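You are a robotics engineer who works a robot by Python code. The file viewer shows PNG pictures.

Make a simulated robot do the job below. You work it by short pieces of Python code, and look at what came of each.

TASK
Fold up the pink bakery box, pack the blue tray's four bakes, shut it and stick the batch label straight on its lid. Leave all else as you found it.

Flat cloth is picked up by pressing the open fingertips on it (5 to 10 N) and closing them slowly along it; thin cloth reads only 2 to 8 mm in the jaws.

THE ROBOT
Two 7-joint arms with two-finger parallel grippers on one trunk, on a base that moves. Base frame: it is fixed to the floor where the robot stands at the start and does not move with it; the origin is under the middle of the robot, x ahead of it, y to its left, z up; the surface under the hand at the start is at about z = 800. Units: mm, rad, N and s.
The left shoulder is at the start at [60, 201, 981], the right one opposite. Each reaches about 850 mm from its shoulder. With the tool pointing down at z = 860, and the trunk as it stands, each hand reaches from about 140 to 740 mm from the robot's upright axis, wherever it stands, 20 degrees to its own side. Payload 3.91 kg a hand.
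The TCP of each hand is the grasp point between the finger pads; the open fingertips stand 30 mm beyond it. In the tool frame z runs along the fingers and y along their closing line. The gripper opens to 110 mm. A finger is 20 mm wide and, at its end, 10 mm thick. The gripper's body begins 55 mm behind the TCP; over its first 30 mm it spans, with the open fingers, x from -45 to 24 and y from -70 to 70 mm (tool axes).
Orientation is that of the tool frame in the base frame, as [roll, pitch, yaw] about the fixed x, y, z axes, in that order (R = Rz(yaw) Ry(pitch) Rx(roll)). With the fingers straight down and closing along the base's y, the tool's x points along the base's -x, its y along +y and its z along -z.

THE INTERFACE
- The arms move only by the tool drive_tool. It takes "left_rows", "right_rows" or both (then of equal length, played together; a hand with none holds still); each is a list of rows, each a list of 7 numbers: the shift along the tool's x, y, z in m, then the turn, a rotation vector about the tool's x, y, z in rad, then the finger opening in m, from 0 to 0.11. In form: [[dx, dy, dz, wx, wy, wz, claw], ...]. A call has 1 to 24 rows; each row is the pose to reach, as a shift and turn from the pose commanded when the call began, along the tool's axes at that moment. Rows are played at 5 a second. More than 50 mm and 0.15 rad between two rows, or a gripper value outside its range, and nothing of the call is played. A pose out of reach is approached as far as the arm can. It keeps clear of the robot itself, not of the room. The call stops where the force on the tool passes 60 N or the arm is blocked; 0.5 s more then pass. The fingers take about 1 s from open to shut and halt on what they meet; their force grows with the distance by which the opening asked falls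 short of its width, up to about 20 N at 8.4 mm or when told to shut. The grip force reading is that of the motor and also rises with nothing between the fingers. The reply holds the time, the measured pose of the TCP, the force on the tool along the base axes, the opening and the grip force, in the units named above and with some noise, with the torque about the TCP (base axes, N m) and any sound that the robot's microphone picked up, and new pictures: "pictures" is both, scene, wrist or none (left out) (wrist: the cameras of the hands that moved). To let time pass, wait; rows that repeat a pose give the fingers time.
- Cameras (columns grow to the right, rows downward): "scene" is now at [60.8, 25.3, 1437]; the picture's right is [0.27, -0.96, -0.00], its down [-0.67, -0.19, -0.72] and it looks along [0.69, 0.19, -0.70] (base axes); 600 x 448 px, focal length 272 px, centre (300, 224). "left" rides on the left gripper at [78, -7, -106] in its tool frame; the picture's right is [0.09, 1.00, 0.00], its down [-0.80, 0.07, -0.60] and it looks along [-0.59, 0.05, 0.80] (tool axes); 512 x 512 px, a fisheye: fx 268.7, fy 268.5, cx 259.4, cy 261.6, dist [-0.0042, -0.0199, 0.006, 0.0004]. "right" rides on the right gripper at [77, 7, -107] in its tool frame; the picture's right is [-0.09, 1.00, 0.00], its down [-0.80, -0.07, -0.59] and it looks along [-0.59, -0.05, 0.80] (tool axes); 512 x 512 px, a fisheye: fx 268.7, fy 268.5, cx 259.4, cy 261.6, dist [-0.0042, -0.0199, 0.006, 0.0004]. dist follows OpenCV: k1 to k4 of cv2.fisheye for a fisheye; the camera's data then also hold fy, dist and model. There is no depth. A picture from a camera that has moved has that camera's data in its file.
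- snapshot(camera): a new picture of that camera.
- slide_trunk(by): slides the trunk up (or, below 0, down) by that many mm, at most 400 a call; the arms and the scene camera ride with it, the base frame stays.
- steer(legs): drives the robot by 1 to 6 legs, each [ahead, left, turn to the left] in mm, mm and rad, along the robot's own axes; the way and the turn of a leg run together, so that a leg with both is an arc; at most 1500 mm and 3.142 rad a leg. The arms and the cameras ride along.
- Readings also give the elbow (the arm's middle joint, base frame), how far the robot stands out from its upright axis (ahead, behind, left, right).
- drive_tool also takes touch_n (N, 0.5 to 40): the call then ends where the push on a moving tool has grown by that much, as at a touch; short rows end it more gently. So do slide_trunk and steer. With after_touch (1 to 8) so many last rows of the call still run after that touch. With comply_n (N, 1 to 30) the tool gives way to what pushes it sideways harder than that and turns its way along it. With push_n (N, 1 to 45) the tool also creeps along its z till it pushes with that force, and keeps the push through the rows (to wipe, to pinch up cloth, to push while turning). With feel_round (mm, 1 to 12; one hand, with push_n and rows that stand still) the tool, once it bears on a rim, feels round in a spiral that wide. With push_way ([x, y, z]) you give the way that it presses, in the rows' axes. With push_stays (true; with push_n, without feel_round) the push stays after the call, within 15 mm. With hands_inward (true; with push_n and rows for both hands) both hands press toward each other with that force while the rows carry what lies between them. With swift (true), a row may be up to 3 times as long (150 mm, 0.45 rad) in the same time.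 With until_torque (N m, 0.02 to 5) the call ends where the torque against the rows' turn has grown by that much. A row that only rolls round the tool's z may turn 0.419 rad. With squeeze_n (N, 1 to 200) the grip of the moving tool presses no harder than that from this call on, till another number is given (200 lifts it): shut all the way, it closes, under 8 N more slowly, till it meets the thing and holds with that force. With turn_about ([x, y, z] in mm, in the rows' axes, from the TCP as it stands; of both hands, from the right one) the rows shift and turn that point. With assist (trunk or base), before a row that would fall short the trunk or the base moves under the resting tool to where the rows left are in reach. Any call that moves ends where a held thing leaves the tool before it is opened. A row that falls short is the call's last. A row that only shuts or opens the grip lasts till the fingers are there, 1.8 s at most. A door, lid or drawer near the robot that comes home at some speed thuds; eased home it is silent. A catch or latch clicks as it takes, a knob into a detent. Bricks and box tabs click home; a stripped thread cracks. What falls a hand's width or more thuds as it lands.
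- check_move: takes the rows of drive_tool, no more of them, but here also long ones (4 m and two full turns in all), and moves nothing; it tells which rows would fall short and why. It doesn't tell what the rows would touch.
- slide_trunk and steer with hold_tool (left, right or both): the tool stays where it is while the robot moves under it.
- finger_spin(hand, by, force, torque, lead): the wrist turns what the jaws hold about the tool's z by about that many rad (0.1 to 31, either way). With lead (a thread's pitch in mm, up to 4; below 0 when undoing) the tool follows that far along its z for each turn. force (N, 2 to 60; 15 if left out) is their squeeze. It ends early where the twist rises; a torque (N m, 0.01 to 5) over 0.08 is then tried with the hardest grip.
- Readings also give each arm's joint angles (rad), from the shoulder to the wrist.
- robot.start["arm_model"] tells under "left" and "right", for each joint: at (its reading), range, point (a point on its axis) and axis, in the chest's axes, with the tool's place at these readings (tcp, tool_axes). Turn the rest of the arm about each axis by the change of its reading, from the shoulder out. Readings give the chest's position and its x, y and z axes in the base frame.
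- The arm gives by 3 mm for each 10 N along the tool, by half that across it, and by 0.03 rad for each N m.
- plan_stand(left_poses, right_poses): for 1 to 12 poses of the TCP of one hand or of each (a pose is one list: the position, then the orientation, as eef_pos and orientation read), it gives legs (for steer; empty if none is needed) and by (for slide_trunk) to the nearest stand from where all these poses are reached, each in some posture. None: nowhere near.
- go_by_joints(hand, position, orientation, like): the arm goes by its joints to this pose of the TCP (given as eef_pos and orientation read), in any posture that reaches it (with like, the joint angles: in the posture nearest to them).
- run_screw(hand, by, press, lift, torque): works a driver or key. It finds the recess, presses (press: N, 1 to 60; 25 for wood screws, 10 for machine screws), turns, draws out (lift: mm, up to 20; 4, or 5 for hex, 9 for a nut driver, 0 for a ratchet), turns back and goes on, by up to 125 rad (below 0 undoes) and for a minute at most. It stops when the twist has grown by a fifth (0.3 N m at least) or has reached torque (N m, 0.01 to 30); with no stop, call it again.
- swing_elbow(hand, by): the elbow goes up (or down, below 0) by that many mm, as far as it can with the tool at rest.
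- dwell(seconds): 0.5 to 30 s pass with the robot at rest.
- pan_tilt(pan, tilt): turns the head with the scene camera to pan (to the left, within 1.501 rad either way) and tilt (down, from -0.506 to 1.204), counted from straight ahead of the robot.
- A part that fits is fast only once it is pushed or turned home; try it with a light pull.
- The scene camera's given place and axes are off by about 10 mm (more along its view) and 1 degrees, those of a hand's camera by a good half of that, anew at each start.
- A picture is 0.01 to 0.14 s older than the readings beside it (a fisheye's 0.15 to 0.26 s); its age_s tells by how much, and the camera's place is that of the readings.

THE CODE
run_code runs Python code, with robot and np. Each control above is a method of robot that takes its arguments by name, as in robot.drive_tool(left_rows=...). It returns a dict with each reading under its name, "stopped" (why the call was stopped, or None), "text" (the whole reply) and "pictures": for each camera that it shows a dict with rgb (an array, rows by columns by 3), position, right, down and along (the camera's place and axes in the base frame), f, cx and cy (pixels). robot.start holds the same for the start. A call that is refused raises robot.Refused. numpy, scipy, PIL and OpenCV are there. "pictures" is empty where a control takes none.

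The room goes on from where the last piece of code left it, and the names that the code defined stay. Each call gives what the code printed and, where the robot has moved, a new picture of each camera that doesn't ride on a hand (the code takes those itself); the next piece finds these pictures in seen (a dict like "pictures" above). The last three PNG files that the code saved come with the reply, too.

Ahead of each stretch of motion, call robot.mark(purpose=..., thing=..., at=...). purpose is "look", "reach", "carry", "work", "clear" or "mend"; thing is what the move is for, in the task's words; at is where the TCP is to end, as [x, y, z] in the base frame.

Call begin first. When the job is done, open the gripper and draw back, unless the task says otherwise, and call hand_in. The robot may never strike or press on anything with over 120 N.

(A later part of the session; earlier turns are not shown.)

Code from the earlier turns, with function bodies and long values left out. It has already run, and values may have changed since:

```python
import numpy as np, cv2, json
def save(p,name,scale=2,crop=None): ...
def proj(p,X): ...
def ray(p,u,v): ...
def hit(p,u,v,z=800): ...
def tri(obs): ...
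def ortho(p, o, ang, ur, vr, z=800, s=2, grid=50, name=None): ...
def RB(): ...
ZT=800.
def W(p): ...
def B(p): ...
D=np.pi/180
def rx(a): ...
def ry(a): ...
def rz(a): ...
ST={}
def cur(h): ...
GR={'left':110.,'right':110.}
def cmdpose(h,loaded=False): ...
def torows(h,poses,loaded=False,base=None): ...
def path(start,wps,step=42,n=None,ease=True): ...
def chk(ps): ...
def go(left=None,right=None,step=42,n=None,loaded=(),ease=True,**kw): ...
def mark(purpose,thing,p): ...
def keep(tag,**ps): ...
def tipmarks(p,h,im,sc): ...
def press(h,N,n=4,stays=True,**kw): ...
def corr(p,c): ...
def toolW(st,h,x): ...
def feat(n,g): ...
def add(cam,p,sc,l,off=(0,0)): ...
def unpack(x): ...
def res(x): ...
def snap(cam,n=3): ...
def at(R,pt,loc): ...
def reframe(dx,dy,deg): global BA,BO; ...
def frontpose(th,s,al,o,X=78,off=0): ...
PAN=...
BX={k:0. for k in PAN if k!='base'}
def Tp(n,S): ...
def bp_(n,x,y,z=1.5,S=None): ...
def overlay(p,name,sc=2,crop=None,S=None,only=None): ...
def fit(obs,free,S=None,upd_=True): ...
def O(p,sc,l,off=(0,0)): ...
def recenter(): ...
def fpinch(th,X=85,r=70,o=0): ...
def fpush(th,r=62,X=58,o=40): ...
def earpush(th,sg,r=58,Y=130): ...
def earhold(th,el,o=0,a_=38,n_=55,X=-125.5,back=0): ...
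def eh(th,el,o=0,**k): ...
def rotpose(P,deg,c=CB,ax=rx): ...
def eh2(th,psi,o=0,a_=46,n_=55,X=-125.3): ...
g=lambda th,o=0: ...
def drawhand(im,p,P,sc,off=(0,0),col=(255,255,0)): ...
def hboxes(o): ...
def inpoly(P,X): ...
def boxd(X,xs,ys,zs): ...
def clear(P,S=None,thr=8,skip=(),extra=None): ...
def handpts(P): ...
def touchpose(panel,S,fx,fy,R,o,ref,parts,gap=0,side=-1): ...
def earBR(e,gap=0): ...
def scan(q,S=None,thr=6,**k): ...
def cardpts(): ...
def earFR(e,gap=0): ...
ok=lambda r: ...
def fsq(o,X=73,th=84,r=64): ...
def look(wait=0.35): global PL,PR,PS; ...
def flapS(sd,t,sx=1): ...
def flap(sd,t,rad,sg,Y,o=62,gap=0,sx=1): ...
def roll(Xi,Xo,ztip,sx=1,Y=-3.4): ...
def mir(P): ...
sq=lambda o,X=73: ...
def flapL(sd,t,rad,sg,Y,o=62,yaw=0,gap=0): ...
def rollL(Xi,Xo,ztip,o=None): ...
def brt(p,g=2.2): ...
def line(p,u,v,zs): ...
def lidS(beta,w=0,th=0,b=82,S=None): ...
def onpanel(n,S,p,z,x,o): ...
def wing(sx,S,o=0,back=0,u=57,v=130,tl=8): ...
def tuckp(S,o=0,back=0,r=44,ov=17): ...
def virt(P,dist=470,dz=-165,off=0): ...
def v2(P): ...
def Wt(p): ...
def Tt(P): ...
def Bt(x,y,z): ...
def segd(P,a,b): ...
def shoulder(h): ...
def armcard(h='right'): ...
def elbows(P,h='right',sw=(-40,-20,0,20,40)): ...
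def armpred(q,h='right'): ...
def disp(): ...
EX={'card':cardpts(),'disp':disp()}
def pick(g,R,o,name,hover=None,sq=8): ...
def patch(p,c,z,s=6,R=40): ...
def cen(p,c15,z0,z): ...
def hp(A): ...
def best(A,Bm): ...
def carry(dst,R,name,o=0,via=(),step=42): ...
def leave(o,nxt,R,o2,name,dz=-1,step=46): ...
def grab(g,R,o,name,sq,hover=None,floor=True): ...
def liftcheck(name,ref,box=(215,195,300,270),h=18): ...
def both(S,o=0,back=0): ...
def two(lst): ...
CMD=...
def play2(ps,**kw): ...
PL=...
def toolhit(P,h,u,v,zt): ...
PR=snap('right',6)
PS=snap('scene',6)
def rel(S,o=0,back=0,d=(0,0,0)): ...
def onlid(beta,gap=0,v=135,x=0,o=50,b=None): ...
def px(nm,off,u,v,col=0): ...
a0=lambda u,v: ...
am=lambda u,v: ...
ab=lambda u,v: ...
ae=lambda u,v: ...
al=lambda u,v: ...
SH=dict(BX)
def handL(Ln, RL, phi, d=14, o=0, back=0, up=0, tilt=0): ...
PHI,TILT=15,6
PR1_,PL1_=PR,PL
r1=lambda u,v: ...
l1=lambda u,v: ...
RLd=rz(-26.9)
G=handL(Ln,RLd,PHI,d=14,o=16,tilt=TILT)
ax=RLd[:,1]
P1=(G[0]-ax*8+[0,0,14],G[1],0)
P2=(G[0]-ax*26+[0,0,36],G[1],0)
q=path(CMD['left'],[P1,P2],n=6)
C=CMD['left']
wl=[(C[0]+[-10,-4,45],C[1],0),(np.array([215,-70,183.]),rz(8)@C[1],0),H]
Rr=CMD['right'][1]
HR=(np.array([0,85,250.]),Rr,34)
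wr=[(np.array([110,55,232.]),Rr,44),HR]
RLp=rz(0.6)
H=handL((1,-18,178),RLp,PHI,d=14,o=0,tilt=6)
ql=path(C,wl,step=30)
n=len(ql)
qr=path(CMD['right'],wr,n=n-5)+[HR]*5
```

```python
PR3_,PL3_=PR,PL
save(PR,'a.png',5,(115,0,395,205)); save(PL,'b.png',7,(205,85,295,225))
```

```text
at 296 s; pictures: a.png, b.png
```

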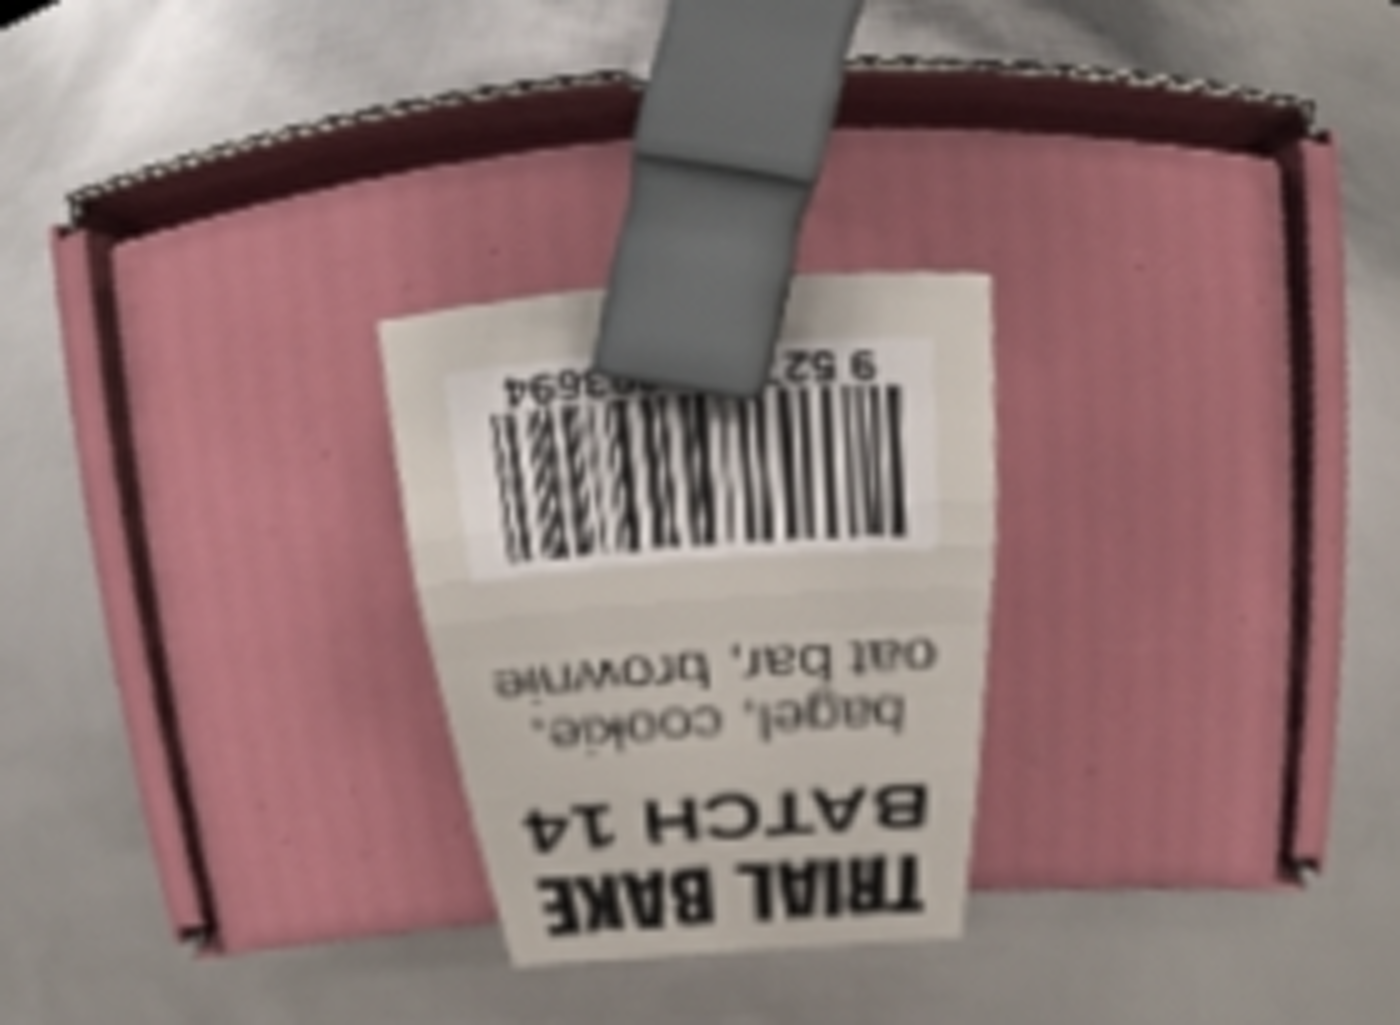

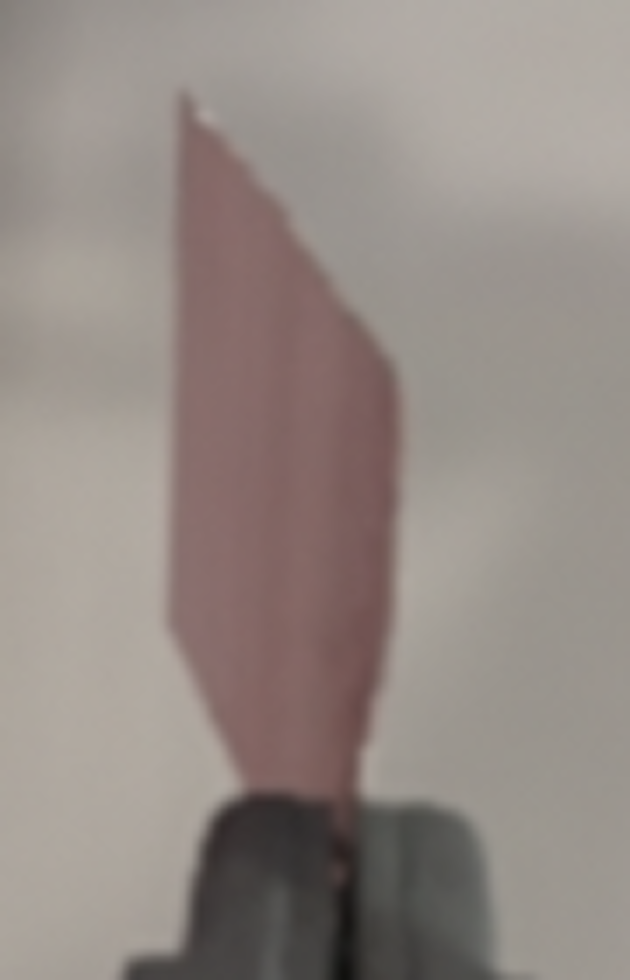

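```python
r3=lambda u,v:(PR3_,115+u/5,v/5); l3=lambda u,v:(PL3_,205+u/7,85+v/7)
for k,o in {'FL':[r3(962,938),l3(181,88)],'FR':[r3(512,968),l3(167,624)],'kinkL':[r3(997,540),l3(401,380)]}.items():
    X=tri(o); print(k,B(X).round(1),[tuple((proj(p,X)-[u,v]).round(1).tolist()) for p,u,v in o])
def planehit(ob,p0,n):
    p,u,v=ob; o=B(p['position']); d=B(np.asarray(p['position'])+ray(p,u,v))-o; return o+d*((p0-o)@n)/(d@n)
p,R,_=cur('left')
NLh=planehit(r3(992,272),p,R[:,1]); NRh=planehit(r3(378,321),p,R[:,1]); KL=planehit(r3(997,540),p,R[:,1]); KR=planehit(r3(418,585),p,R[:,1])
print('near',NLh.round(1),NRh.round(1),np.linalg.norm(NRh-NLh).round(1),'yaw',np.degrees(np.arctan2(*(NRh-NLh)[[1,0]])).round(2),KL.round(1),KR.round(1))
for z in(143,146,149):
    a_,b_=B(hit(*r3(962,938),ZT+z)),B(hit(*r3(512,968),ZT+z)); print('far',z,a_.round(1),b_.round(1),np.linalg.norm(a_-b_).round(1),np.degrees(np.arctan2(*(b_-a_)[[1,0]])).round(2))
for z in(78,81,84):
    c=[B(hit(*r3(*u),ZT+z)) for u in[(1278,156),(111,245),(222,953),(1281,885)]]
    print('lid',z,[x[:2].round(1) for x in c],'w front',np.linalg.norm(c[1]-c[0]).round(1),'w back',np.linalg.norm(c[2]-c[3]).round(1),'yaw',np.degrees(np.arctan2(*(c[1]-c[0])[[1,0]])).round(2),np.degrees(np.arctan2(*(c[2]-c[3])[[1,0]])).round(2),np.mean(c,0).round(1))
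print(PAN['lid'][3])
for k,o in {'lidFR':[r3(111,245),(PR1_,594/2,164/2)],'lidFL':[r3(1278,156),(PR1_,997/2,233/2)],'lidBL':[r3(1281,885),(PR1_,949/2,485/2)],'lidBR':[r3(222,953),(PL3_,361/2,442/2)]}.items():
    X=tri(o); print(k,B(X).round(1),[tuple((proj(p,X)-[u,v]).round(1).tolist()) for p,u,v in o])
```

```text
FL [-39.9  88.3 142. ] [(0.3, 0.1), (-0.1, 0.3)]
FR [ 36.7  89.  142.4] [(0.1, 0.1), (0.0, 0.1)]
kinkL [-38.7  18.3 176.1] [(-0.8, -0.4), (0.4, -0.9)]
near [-39.4 -18.2 179.2] [ 36.3 -17.5 179.3] 75.7 yaw 0.53 [-39.4  18.6 175.4] [ 35.9  19.6 175.5]
far 143 [-39.5  87.8 143. ] [ 36.6  88.8 143. ] 76.2 0.69
far 146 [-39.   86.7 146. ] [ 36.   87.6 146. ] 75.1 0.69
far 149 [-38.6  85.6 149. ] [ 35.4  86.5 149. ] 74.0 0.69
lid 78 [array([-119.6,  -67.1]), array([115.7, -64.6]), array([117. , 102.2]), array([-123.5,   99.6])] w front 235.3 w back 240.6 yaw 0.61 0.64 [-2.6 17.5 78. ]
lid 81 [array([-118.4,  -66.3]), array([114.4, -63.8]), array([115.7, 101.2]), array([-122.3,   98.6])] w front 232.8 w back 238.0 yaw 0.61 0.64 [-2.6 17.4 81. ]
lid 84 [array([-117.1,  -65.5]), array([113.1, -63. ]), array([114.3, 100.2]), array([-121. ,   97.6])] w front 230.2 w back 235.4 yaw 0.61 0.64 [-2.7 17.3 84. ]
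[(-115.5, 163), (115.5, 163), (115.5, 323), (-115.5, 323)]
lidFR [115.8 -64.5  77.9] [(0.0, 0.1), (0.1, -0.2)]
lidFL [-119.8  -66.9   77. ] [(-0.2, 0.4), (0.2, -0.3)]
lidBL [-121.2   98.1   83.4] [(-0.1, 0.2), (0.1, -0.2)]
lidBR [117.3 100.3  80.3] [(-1.2, -0.8), (0.1, -1.4)]
at 296 s; pictures: none, as the robot has not moved
```

```python
Kn=np.array([-1.7,19.1,175.5]); Hc=CMD['left']; Fend=np.array([-3.0,74,82.6])
def tabpose(K,th,o=0):
    Rr_=rz(0.6)@rx(-(th-6))@rz(-0.6); return (np.asarray(K)+Rr_@(Hc[0]-Kn),Rr_@Hc[1],o)
Kb=lambda b:Fend+rz(0.6)@np.array([0,-77.2*np.cos(b*D),77.2*np.sin(b*D)])
wl=[tabpose(Kb(30)+[0,2,14],10),tabpose(Kb(30),11.5),tabpose(Kb(20),16),tabpose(Kb(10),21.5),tabpose(Kb(0.2),27)]
ql=path(Hc,wl,n=14)
Rr=rz(0.6)@rz(-1.4)@CMD['right'][1]; PRs=(np.array([-2.6,40,132.]),Rr,24)
qr=path(CMD['right'],[(np.array([-1,70,200.]),Rr,30),PRs],n=14)
SH=dict(BX); SH.update(lid=92,x=-2.5,y=11,yaw=0.6,z=2.5); SH['lid']=92
print([bp_('lid',*q_,S=SH).round() for q_ in PAN['lid'][3]],[bp_('front',*q_,S=SH).round() for q_ in PAN['front'][3]][:4])
for i,(A_,B_) in enumerate(zip(ql,qr)):
    print(i,A_[0].round(),B_[0].round(),clear(A_,SH,25,extra={'rh':handpts(B_)}))
print(clear(ql[-1],SH,40,extra={'rh':handpts((np.array([-2.6,40,110.]),Rr,24))}))
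print(robot.check_move(left_rows=torows('left',ql,base=CMD['left']),right_rows=torows('right',qr,base=CMD['right']))['text'])
```

```text
[array([-119.,   95.,   83.]), array([112.,  98.,  83.]), array([114., -62.,  83.]), array([-117.,  -65.,   83.])] [array([-126.,  -71.,    4.]), array([123., -69.,   4.]), array([123., -78.,  84.]), array([-126.,  -81.,   84.])]
0 [ -7. -35. 176.] [ -0.  84. 245.] []
1 [ -7. -38. 165.] [ -0.  81. 235.] []
2 [ -7. -40. 154.] [ -0.  78. 226.] ['front:body:24']
3 [ -7. -42. 143.] [ -1.  76. 216.] ['front:body:19']
4 [ -7. -44. 132.] [ -1.  72. 207.] ['front:body:19']
5 [ -7. -46. 128.] [ -1.  69. 198.] ['front:body:22', 'lid:fing-:24']
6 [ -7. -48. 125.] [ -1.  66. 188.] ['front:body:25', 'lid:fing-:21']
7 [ -7. -49. 122.] [ -1.  62. 179.] ['lid:fing-:18', 'tuck:fing-:22']
8 [ -7. -50. 119.] [ -2.  58. 170.] ['lid:tip-:14', 'tuck:fing-:19']
9 [ -7. -51. 116.] [ -2.  54. 161.] ['front:fing-:24', 'lid:tip-:11', 'tuck:fing-:17']
10 [ -7. -51. 113.] [ -2.  50. 152.] ['front:fing-:22', 'lid:tip-:7', 'tuck:fing-:14']
11 [ -7. -50. 110.] [ -2.  46. 143.] ['front:fing-:20', 'lid:tip-:3', 'tuck:fing-:12']
12 [ -7. -50. 108.] [ -3.  42. 136.] ['front:fing-:18', 'lid:tip-:1', 'tuck:fing-:10']
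13 [ -7. -50. 107.] [ -3.  40. 132.] ['front:fing-:17', 'lid:tip-:-1', 'tuck:fing-:9']
['front:fing-:17', 'lid:tip-:-1', 'tuck:fing-:9', 'rh:body:22']
every row is in reach
at 296 s; pictures: scene
```

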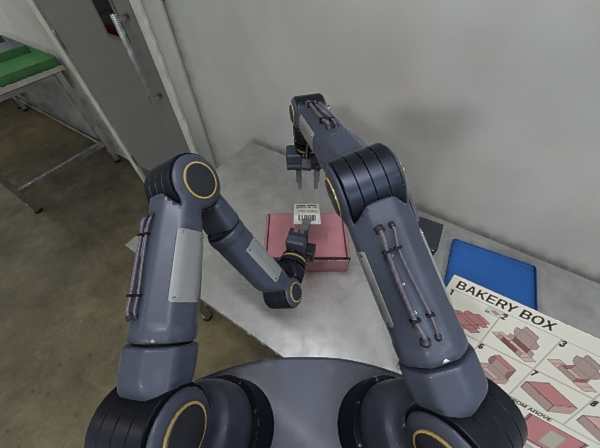

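```python
wl[-1]=tabpose(Kb(0.6),27); ql=path(Hc,wl,n=14)
mark('carry','batch label',ql[-1][0])
a=play2({'left':ql+[ql[-1]],'right':qr+[qr[-1]]})
look(); save(PL,'l.png',2); save(PR,'r.png',2); save(PS,'s.png',6,(250,180,370,290))
```

```text
t 299.4 stopped: None ["left joints allow a turn about the tool's z of: [1.396, -6.283]", "right joints allow a turn about the tool's z of: [3.142, -3.665]"]
left p [ -7.3 -51.2 108.1] z [ 0.254  0.862 -0.439] y [-0.003  0.455  0.891] o 0.4 g 19.8 F [0.5 0.3 0.7] T [ 0.    0.01 -0.01] elb [-221. -162.  458.]
right p [ -2.3  39.  130.3] z [ 0.003  0.002 -1.   ] y [-1.    -0.013 -0.003] o 24.4 g 0.0 F [ 0.3  0.8 -0.5] T [-0.03 -0.03 -0.02] elb [  49. -219.  508.]
at 299 s; pictures: scene, l.png, r.png, s.png
```

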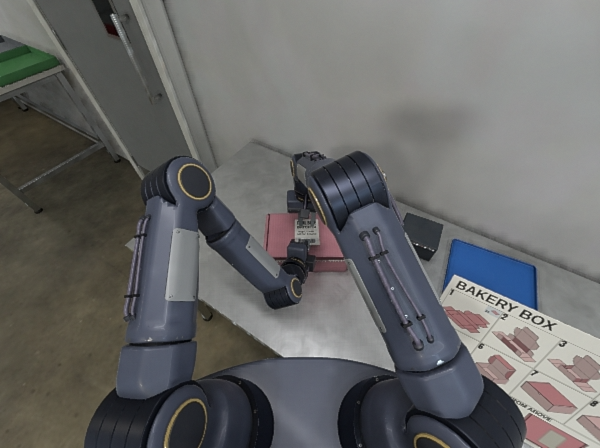

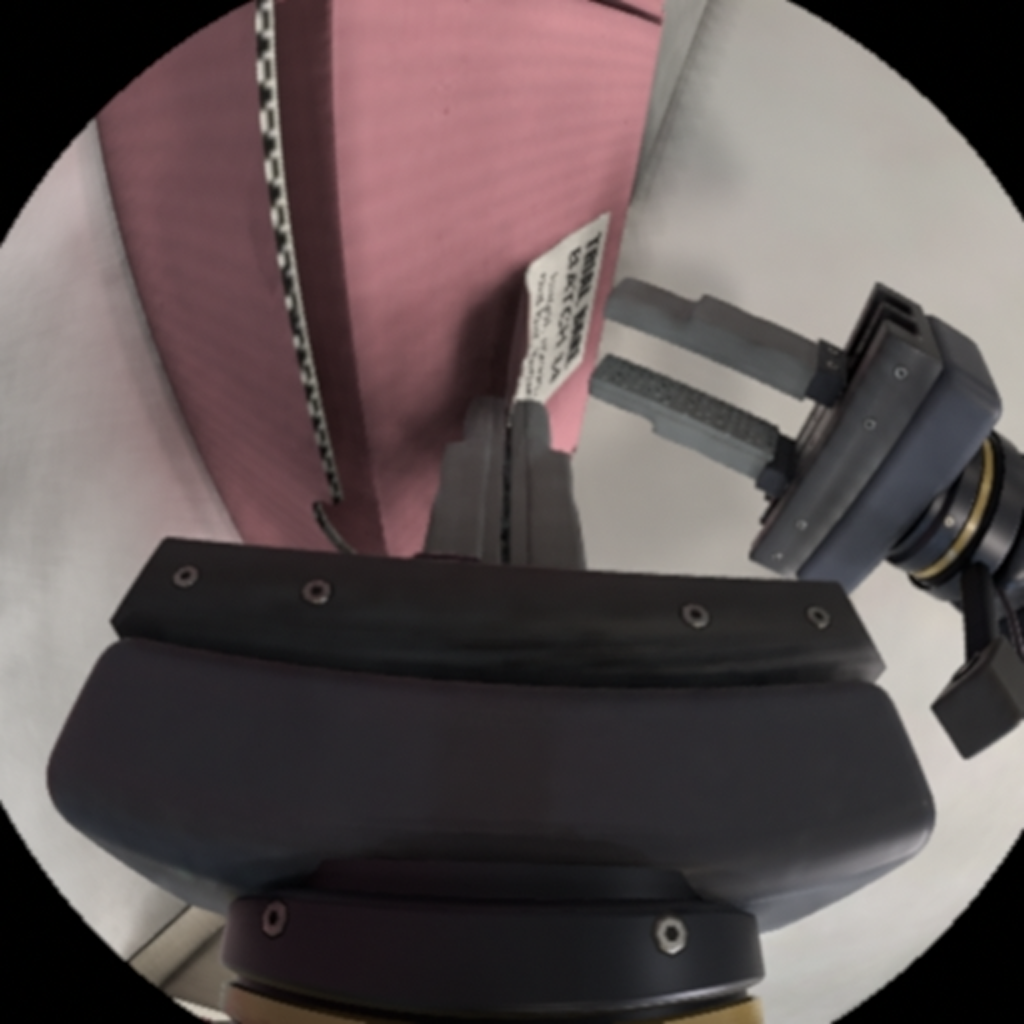

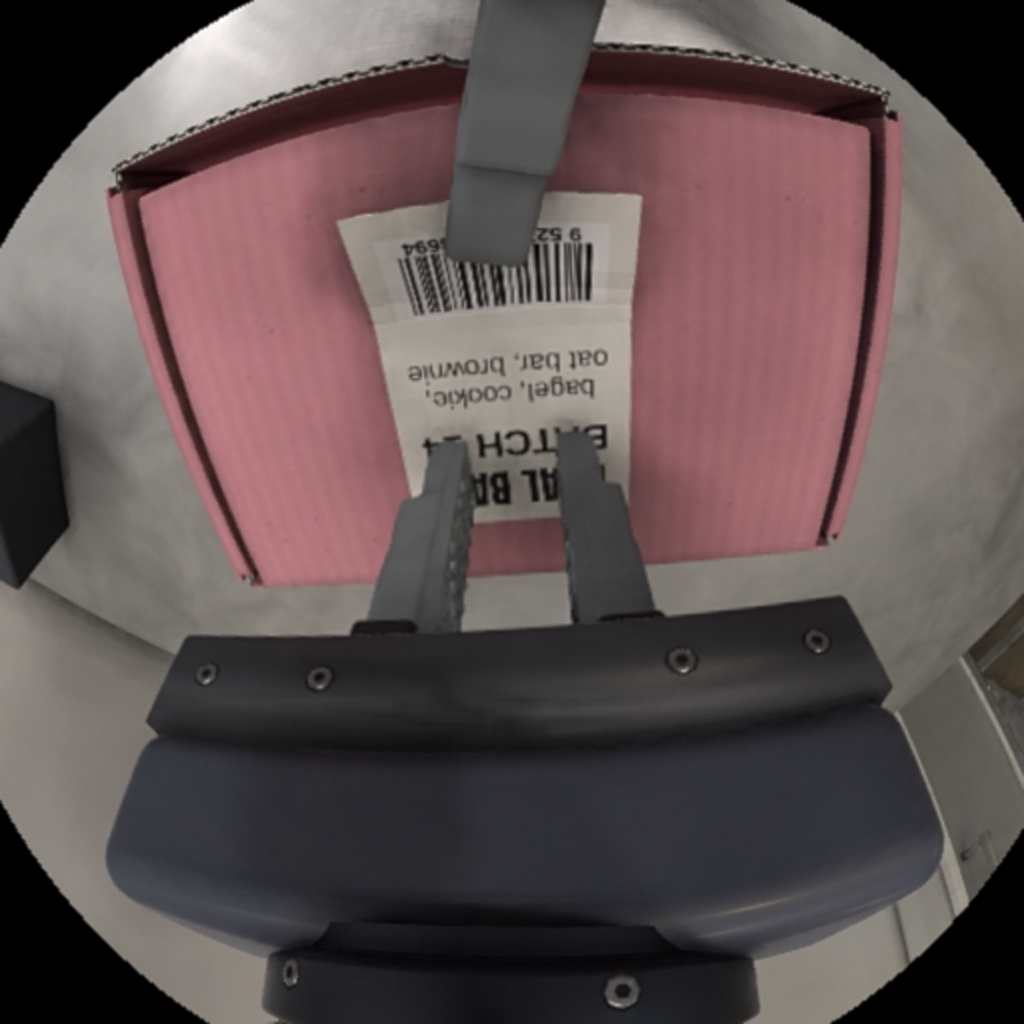

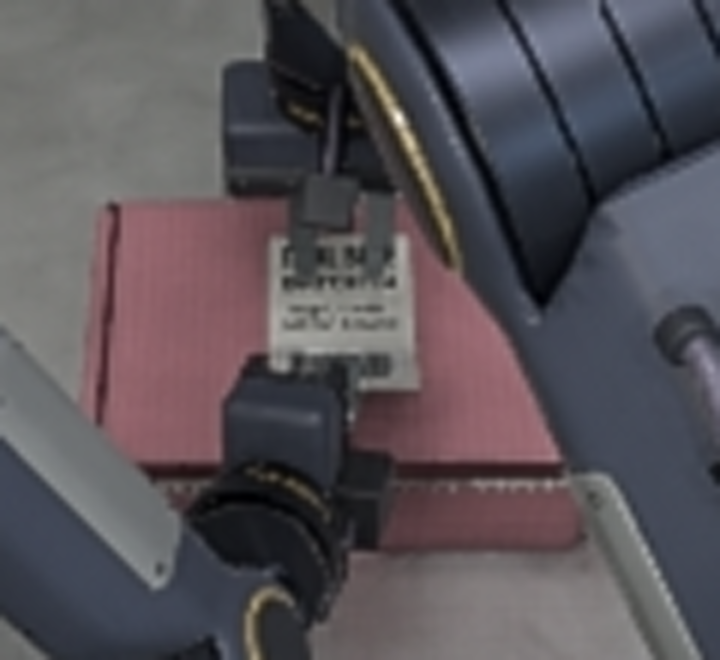

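```python
angB=np.arctan2(RB()[1,1],RB()[0,1])
im=ortho(PR,W((0,0,0)),angB+0.6*D,(-140,140),(-100,120),z=ZT+81,s=4,grid=50,name='a.png')
r4=lambda u,v:(PR,u/2,v/2)
for k,o in {'FL':[r4(629,512),(PL,610/2,212/2)],'kinkL':[r4(633,303),(PL,526/2,266/2)]}.items():
    X=tri(o); print(k,B(X).round(1),[tuple((proj(p,X)-[u,v]).round(1).tolist()) for p,u,v in o])
```

```text
FL [-39.3  73.5  81.9] [(0.8, 0.5), (-0.5, 0.5)]
kinkL [-39.7  -1.5  83.4] [(1.8, 1.2), (-1.2, 1.7)]
at 299 s; pictures: a.png
```

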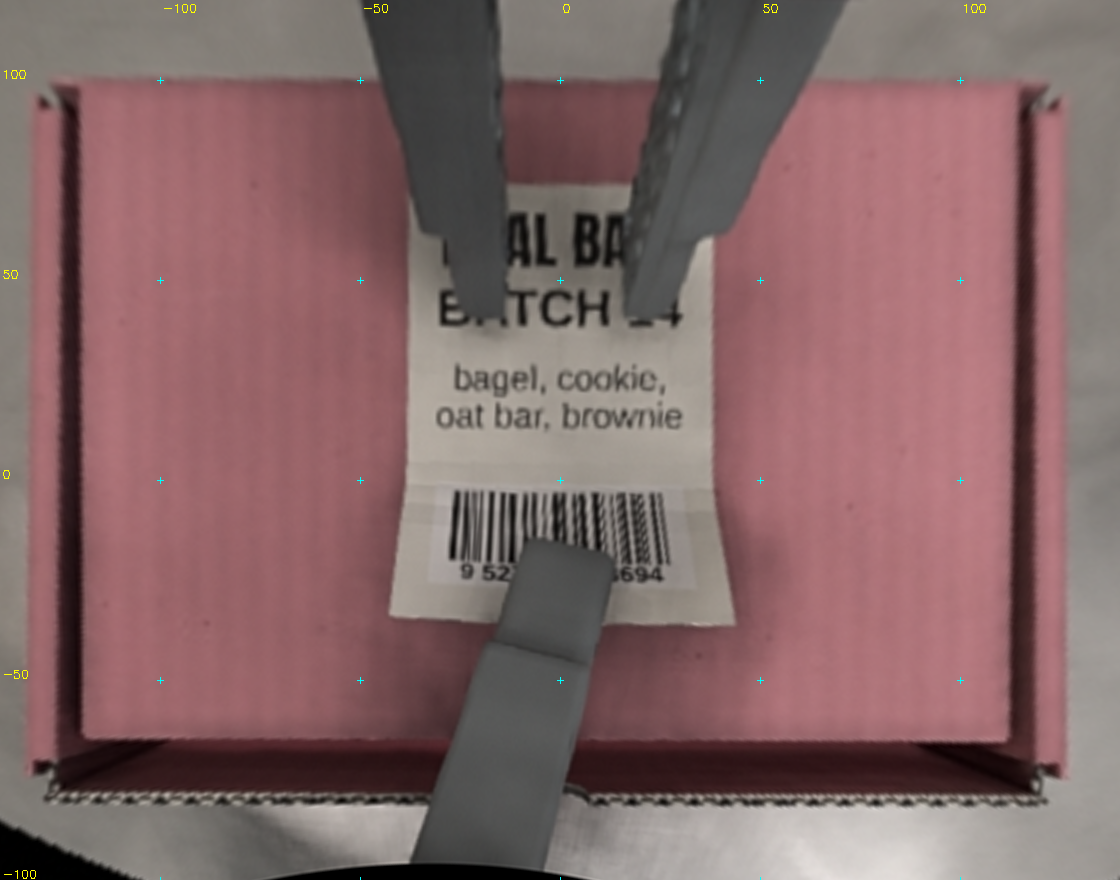

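```python
P=(np.array([-1.5,40,114.5]),Rr,24)
mark('work','batch label',(-1.5,40,111))
a=play2({'right':path(CMD['right'],[P],n=3)})
a=press('right',6,n=5)
print(a['text'])
```

```text
t 300.4 stopped: None ["right joints allow a turn about the tool's z of: [3.142, -3.665]"]
left p [ -7.4 -51.2 107.9] z [ 0.254  0.862 -0.439] y [0.001 0.453 0.891] o 0.4 g 19.5 F [-0.2 -0.3  0.2] T [-0.01 -0.01 -0.02] elb [-221. -162.  458.]
right p [ -0.6  39.5 113.9] z [ 0.003  0.    -1.   ] y [-1.    -0.013 -0.003] o 24.4 g 0.1 F [0.  0.6 0.6] T [ 0.01  0.02 -0.02] elb [  47. -213.  497.]
t 301.6 stopped: None ["right joints allow a turn about the tool's z of: [3.142, -3.665]"]
left p [ -7.6 -50.8 107.9] z [ 0.253  0.861 -0.442] y [-0.     0.457  0.889] o 0.4 g 19.5 F [ 0.3  0.6 -2.8] T [-0.09 -0.02 -0.06] elb [-221. -162.  458.]
right p [ -0.7  39.4 113.8] z [ 0.003  0.003 -1.   ] y [-1.    -0.013 -0.003] o 24.4 g 0.0 F [ 0.4 -1.8  6.9] T [ 0.01 -0.    0.01] elb [  50. -213.  500.]
time: 301.6
left_eef_pos: [665.5, 226.2, 907.9]
left_orientation: [2.032, 0.116, 1.534]
left_ft_force: [0.7, -0.2, -2.8]
left_mean force: [0.17, 0.36, -1.98]
left_torque: [-0.04, 0.08, -0.06]
left_opening: 0.4
left_grasp_force: 19.5
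left_joint angles: [-0.093, 1.241, 0.264, 2.098, 0.197, -1.265, -2.07]
left_elbow: [516.0, 414.1, 1258.4]
right_eef_pos: [755.4, 236.6, 913.8]
right_orientation: [-3.139, 0.003, -2.937]
right_ft_force: [-1.7, -0.7, 6.9]
right_mean force: [-1.55, -0.67, 5.82]
right_still pressing with: 6
right_torque: [0.0, -0.01, 0.01]
right_opening: 24.4
right_grasp_force: 0.0
right_joint angles: [-0.621, 1.279, -0.6, 1.131, 0.304, 0.953, 0.18]
right_elbow: [517.2, 138.8, 1299.5]
right joints allow a turn about the tool's z of: [3.142, -3.665]
trunk travel left (down, up): [-587.0, 3.0]
robot x, y, heading: [187.5, 139.5, 0.194]
stands out: [625.0, 287.0, 287.0, 298.0]
chest position: [188.9, 136.3, 1142.6]
chest axes: [[0.9812, 0.1932, -0.0022], [-0.1932, 0.9812, -0.0004], [0.002, 0.0008, 1.0]]
head pan, tilt: [0.0, 0.92]
at 302 s; pictures: scene
```

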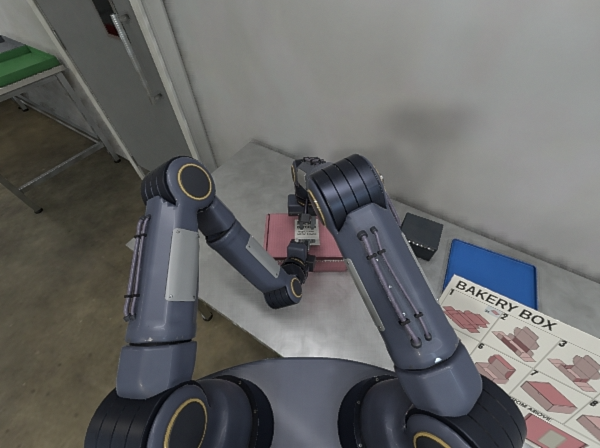

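```python
C=CMD['left']
P0=(C[0],C[1],6); P1=(C[0]-C[1][:,2]*26+[0,0,-3],C[1],8)
Rend=rz(-36)@C[1]; Pe=(np.array([-175,-70,190.]),Rend,50)
q=path(P0,[P1,(np.array([-70,-92,155.]),rz(-12)@C[1],22),Pe],step=30)
q=[P0,((2*P0[0]+P1[0])/3,C[1],7),((P0[0]+2*P1[0])/3,C[1],8)]+path(((P0[0]+2*P1[0])/3,C[1],8),[P1,(np.array([-70,-92,155.]),rz(-12)@C[1],22),Pe],step=34)
rh={'rh':handpts(cur('right'))}
for i,A_ in enumerate(q): print(i,A_[0].round(),round(A_[2]),clear(A_,SH,25,extra=rh))
r=robot.check_move(left_rows=torows('left',q,base=CMD['left'])); print(r['text'])
if 'every row is in reach' in r['text']:
    mark('clear','batch label',Pe[0])
    a=play2({'left':q+[q[-1]]})
    look(); save(PL,'l.png',2); save(PR,'r.png',2)
```

```text
0 [ -7. -50. 107.] 6 ['front:fing-:15', 'lid:tip-:-2', 'tuck:fing-:6', 'rh:body:25']
1 [ -9. -57. 110.] 7 ['front:fing-:13', 'lid:tip-:-1', 'tuck:fing-:5']
2 [-11. -65. 113.] 8 ['front:fing-:12', 'lid:tip-:1', 'tuck:fing-:4']
3 [-16. -75. 118.] 8 ['front:fing-:12', 'lid:tip-:6', 'tuck:tip-:10']
4 [-37. -86. 135.] 13 ['lid:tip-:21', 'tuck:tip-:21']
5 [-63. -92. 151.] 20 []
6 [-85. -92. 162.] 26 []
7 [-107.  -91.  172.] 32 []
8 [-129.  -88.  180.] 37 []
9 [-150.  -82.  186.] 43 []
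10 [-167.  -75.  189.] 48 []
11 [-175.  -70.  190.] 50 []
every row is in reach
t 305.9 stopped: None ["left joints allow a turn about the tool's z of: [1.745, -4.189]"]
left p [-174.7  -69.   189.2] z [ 0.715  0.546 -0.436] y [0.262 0.37  0.891] o 49.8 g 0.0 F [ 0.   0.  -0.5] T [ 0.02 -0.02 -0.02] elb [-410. -304.  555.]
right p [ -0.9  39.1 113.4] z [ 0.003  0.003 -1.   ] y [-1.    -0.015 -0.003] o 24.4 g 0.0 F [ 1.4 -1.1  5.6] T [0.   0.02 0.02] elb [  47. -214.  500.]
at 306 s; pictures: scene, l.png, r.png
```

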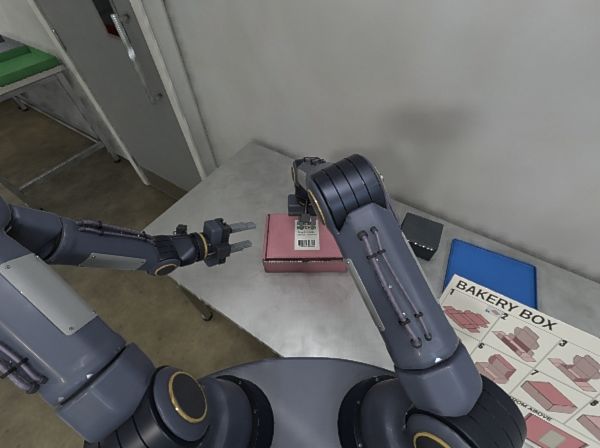

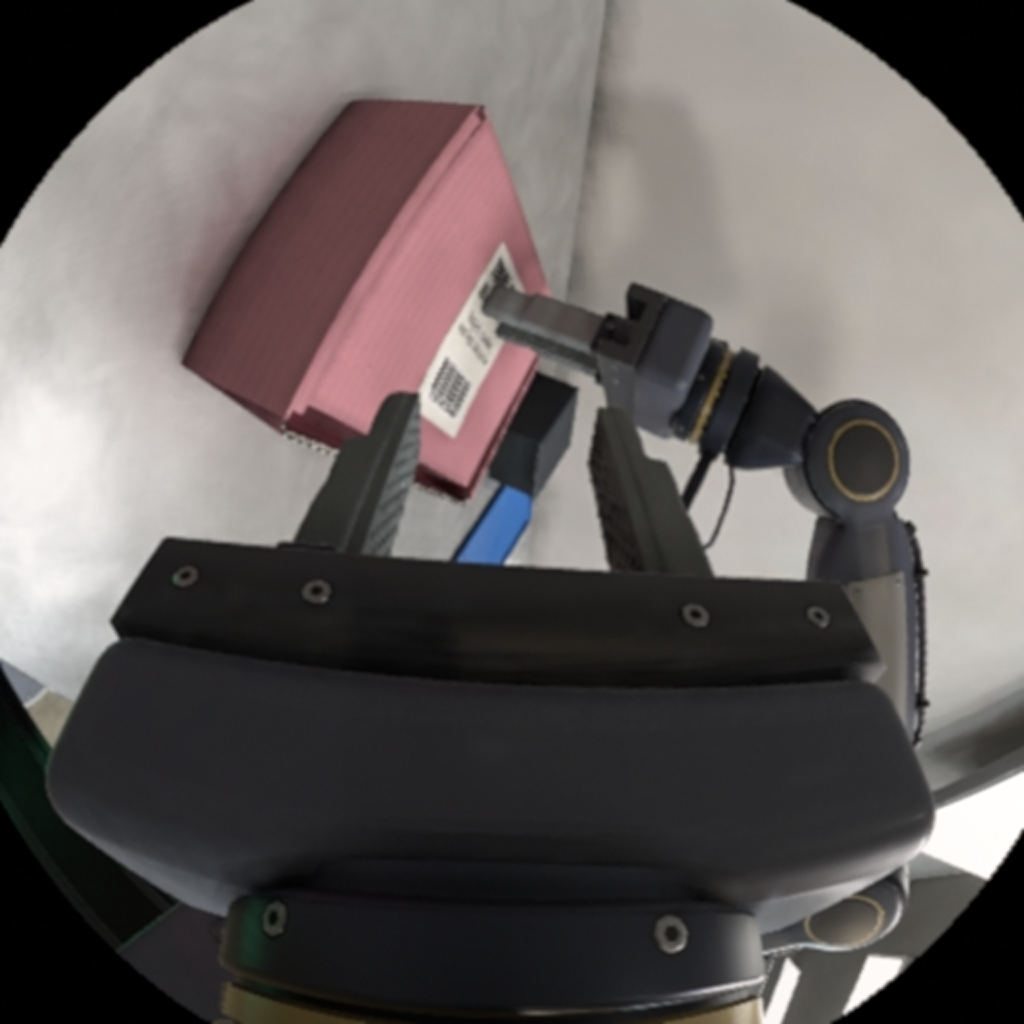

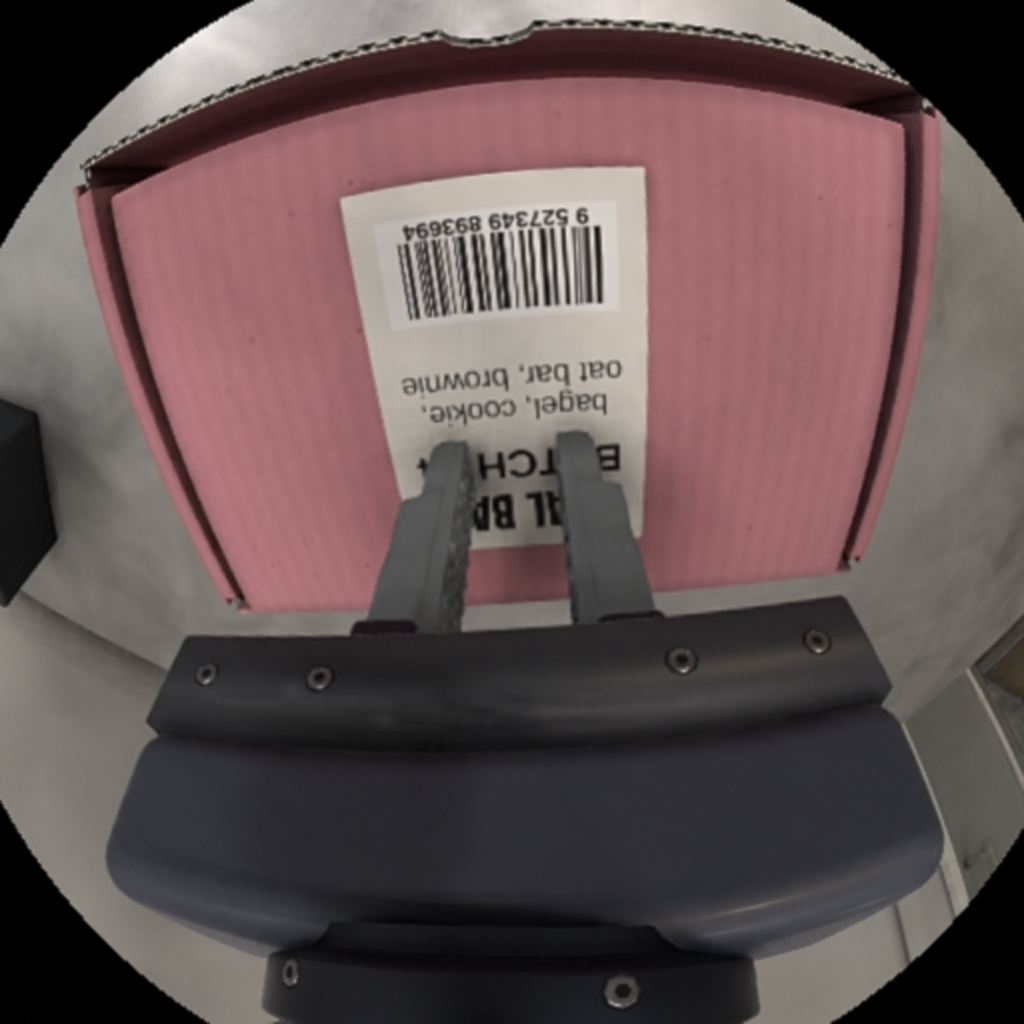

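```python
def dab(y,z,N=10,o=32):
    C=cmdpose('right',True); CMD['right']=C
    p0=cur('right')[0]; x=-1.0-0.0105*(y-40)
    T=(np.array([x,y,z+1.5]),Rr,o)
    mark('work','batch label',(x,y,z))
    q=[(np.r_[C[0][:2],p0[2]+6],Rr,GR['right']),(np.r_[(C[0][:2]+T[0][:2])/2,z+9],Rr,o),(T[0]+[0,0,5],Rr,o),T]
    a=play2({'right':q})
    if a['stopped']: return a
    a=press('right',N,n=6); print([l for l in a['text'].split('\n') if 'right_mean' in l or 'heard' in l]); return a
a=dab(59,114.1)
if not a['stopped']: a=dab(14,112.6)
if not a['stopped']: a=dab(-23,111.3)
look(); save(PR,'r.png',2); save(PL,'l.png',4,(130,90,330,270))
```

```text
t 307.0 stopped: None ["right joints allow a turn about the tool's z of: [3.142, -3.665]"]
left p [-174.8  -68.9  189.2] z [ 0.715  0.546 -0.436] y [0.262 0.37  0.891] o 49.8 g 0.0 F [0.4 0.  0.7] T [-0.    0.04 -0.02] elb [-413. -307.  554.]
right p [ -2.3  59.5 114.9] z [ 0.001 -0.005 -1.   ] y [-1.    -0.012 -0.001] o 32.5 g 0.1 F [-0.2  0.4 -0.3] T [-0.02  0.    0.02] elb [  52. -204.  483.]
t 308.4 stopped: None ["right joints allow a turn about the tool's z of: [3.142, -3.665]"]
left p [-174.8  -69.1  189.1] z [ 0.715  0.546 -0.436] y [0.262 0.37  0.891] o 49.8 g 0.1 F [-0.  -0.1 -0.4] T [-0.   -0.01  0.05] elb [-411. -305.  557.]
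right p [ -2.5  58.6 114. ] z [-0.001 -0.    -1.   ] y [-1.    -0.012  0.001] o 32.4 g 0.1 F [-1.1 -0.4  9.8] T [ 0.06  0.02 -0.01] elb [  54. -204.  484.]
['right_mean force: [-0.9, -0.37, 8.77]']
t 309.5 stopped: None ["right joints allow a turn about the tool's z of: [3.142, -3.84]"]
left p [-174.8  -68.7  189.1] z [ 0.715  0.546 -0.436] y [0.262 0.37  0.891] o 49.8 g 0.0 F [-0.5  0.3 -0.7] T [ 0.02 -0.    0.01] elb [-411. -309.  552.]
right p [  0.2  14.8 112.5] z [ 0.003 -0.005 -1.   ] y [-1.    -0.012 -0.003] o 32.4 g 0.1 F [-0.6  0.   0.2] T [-0.01  0.01 -0.01] elb [  50. -226.  518.]
t 310.9 stopped: None ["right joints allow a turn about the tool's z of: [3.142, -3.84]"]
left p [-174.7  -69.   189. ] z [ 0.715  0.546 -0.436] y [0.262 0.37  0.891] o 49.8 g 0.1 F [ 0.5 -0.3  0.5] T [-0.01  0.01  0.02] elb [-413. -304.  554.]
right p [  0.6  14.7 112.7] z [ 0.003 -0.003 -1.   ] y [-1.    -0.01  -0.003] o 32.0 g 0.0 F [ 1.  -1.7  8.7] T [ 0.01 -0.   -0.02] elb [  49. -225.  515.]
['right_mean force: [-1.43, -1.82, 9.65]']
t 312.0 stopped: None ["right joints allow a turn about the tool's z of: [3.316, -4.014]"]
left p [-174.7  -69.   189.4] z [ 0.715  0.546 -0.436] y [0.262 0.37  0.891] o 49.8 g 0.0 F [ 0.1 -0.6  0.5] T [0.03 0.04 0.02] elb [-410. -306.  551.]
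right p [ -1.7 -24.8 112. ] z [-0.005 -0.001 -1.   ] y [-1.    -0.011  0.005] o 32.7 g 0.3 F [ 1.3 -0.1  2.6] T [ 0.01 -0.04 -0.05] elb [  45. -243.  542.]
t 313.3 stopped: None ["right joints allow a turn about the tool's z of: [3.316, -4.014]"]
left p [-174.7  -69.   189.1] z [ 0.715  0.546 -0.436] y [0.262 0.37  0.891] o 49.8 g 0.1 F [ 1.1 -0.2  0.3] T [-0.01 -0.01 -0.01] elb [-413. -304.  554.]
right p [ -1.8 -24.8 111.6] z [-0.002  0.003 -1.   ] y [-1.    -0.011  0.002] o 32.4 g 0.2 F [ 0.9 -1.4  9.5] T [ 0.04 -0.1  -0.02] elb [  45. -242.  538.]
['right_mean force: [-1.45, -1.29, 8.71]']
at 313 s; pictures: scene, r.png, l.png
```

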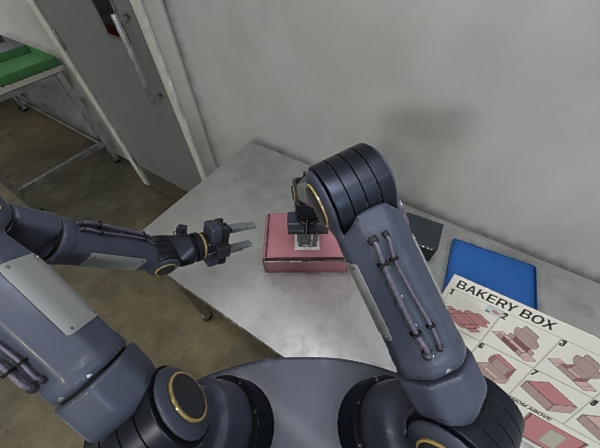

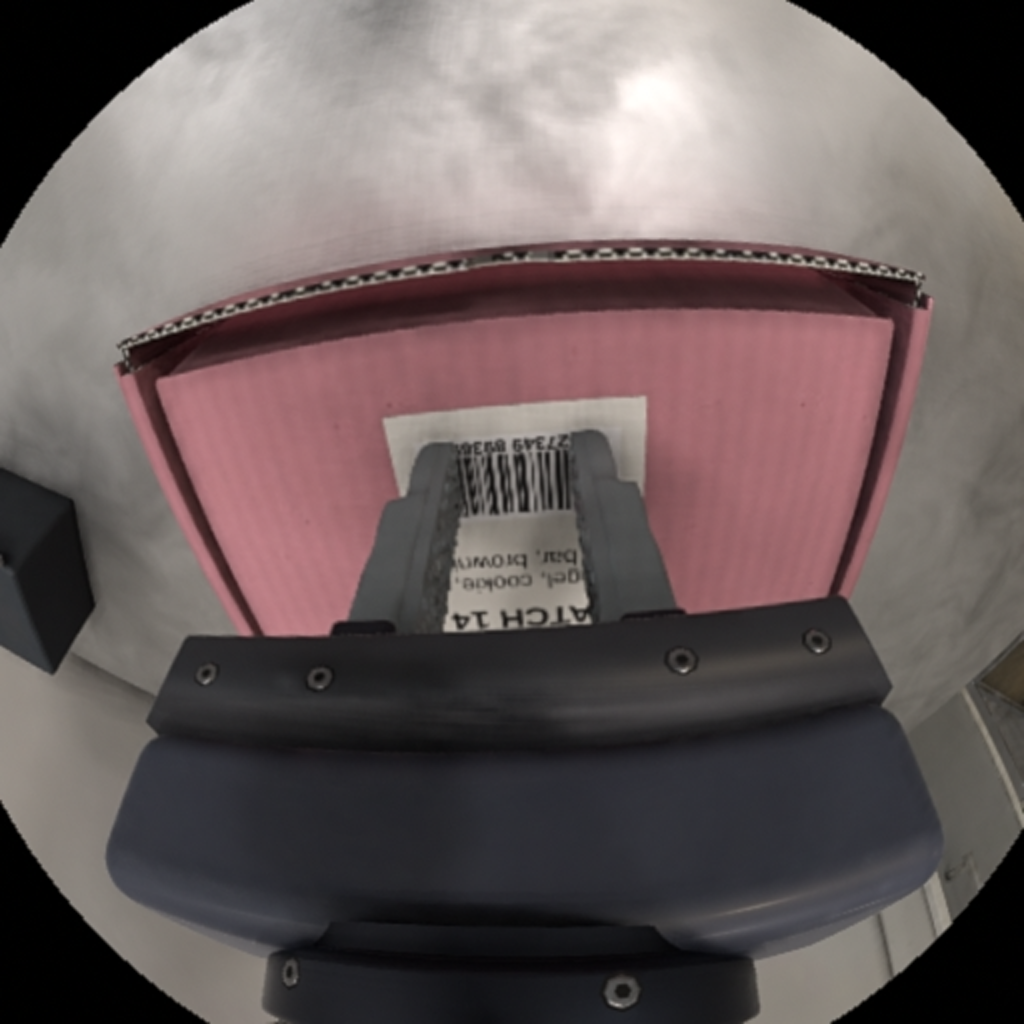

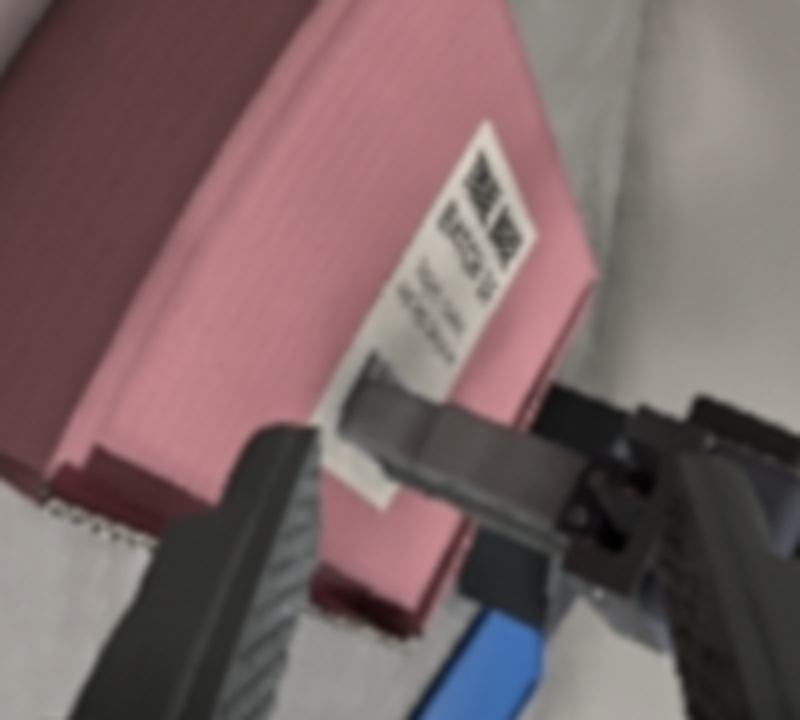

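```python
CMD['right']=cmdpose('right',True); C=CMD['right']
Pe=(np.array([70,45,255.]),Rr,70)
q=path(C,[(C[0]+[0,1,22],Rr,33),(np.array([22,0,190.]),Rr,50),Pe],step=32)
print(armpred(q,'right'))
mark('clear','batch label',Pe[0])
a=play2({'right':q+[q[-1]]})
look(); save(PR,'r.png',2); save(PS,'s.png',2)
im=ortho(PR,W((0,0,0)),angB+0.6*D,(-140,140),(-100,120),z=ZT+82,s=4,grid=50,name='a.png')
```

```text
224
t 315.7 stopped: None ["right joints allow a turn about the tool's z of: [3.316, -3.491]"]
left p [-174.6  -68.9  189.2] z [ 0.715  0.546 -0.436] y [0.262 0.37  0.891] o 49.8 g 0.2 F [ 0.3  0.6 -0.5] T [-0.03  0.02  0.02] elb [-410. -309.  555.]
right p [ 71.7  45.4 254.2] z [ 0.002 -0.001 -1.   ] y [-1.    -0.011 -0.002] o 72.8 g 0.1 F [ 0.3 -1.  -0.3] T [-0.    0.03 -0.01] elb [ 105. -246.  572.]
at 316 s; pictures: scene, r.png, s.png, a.png
```

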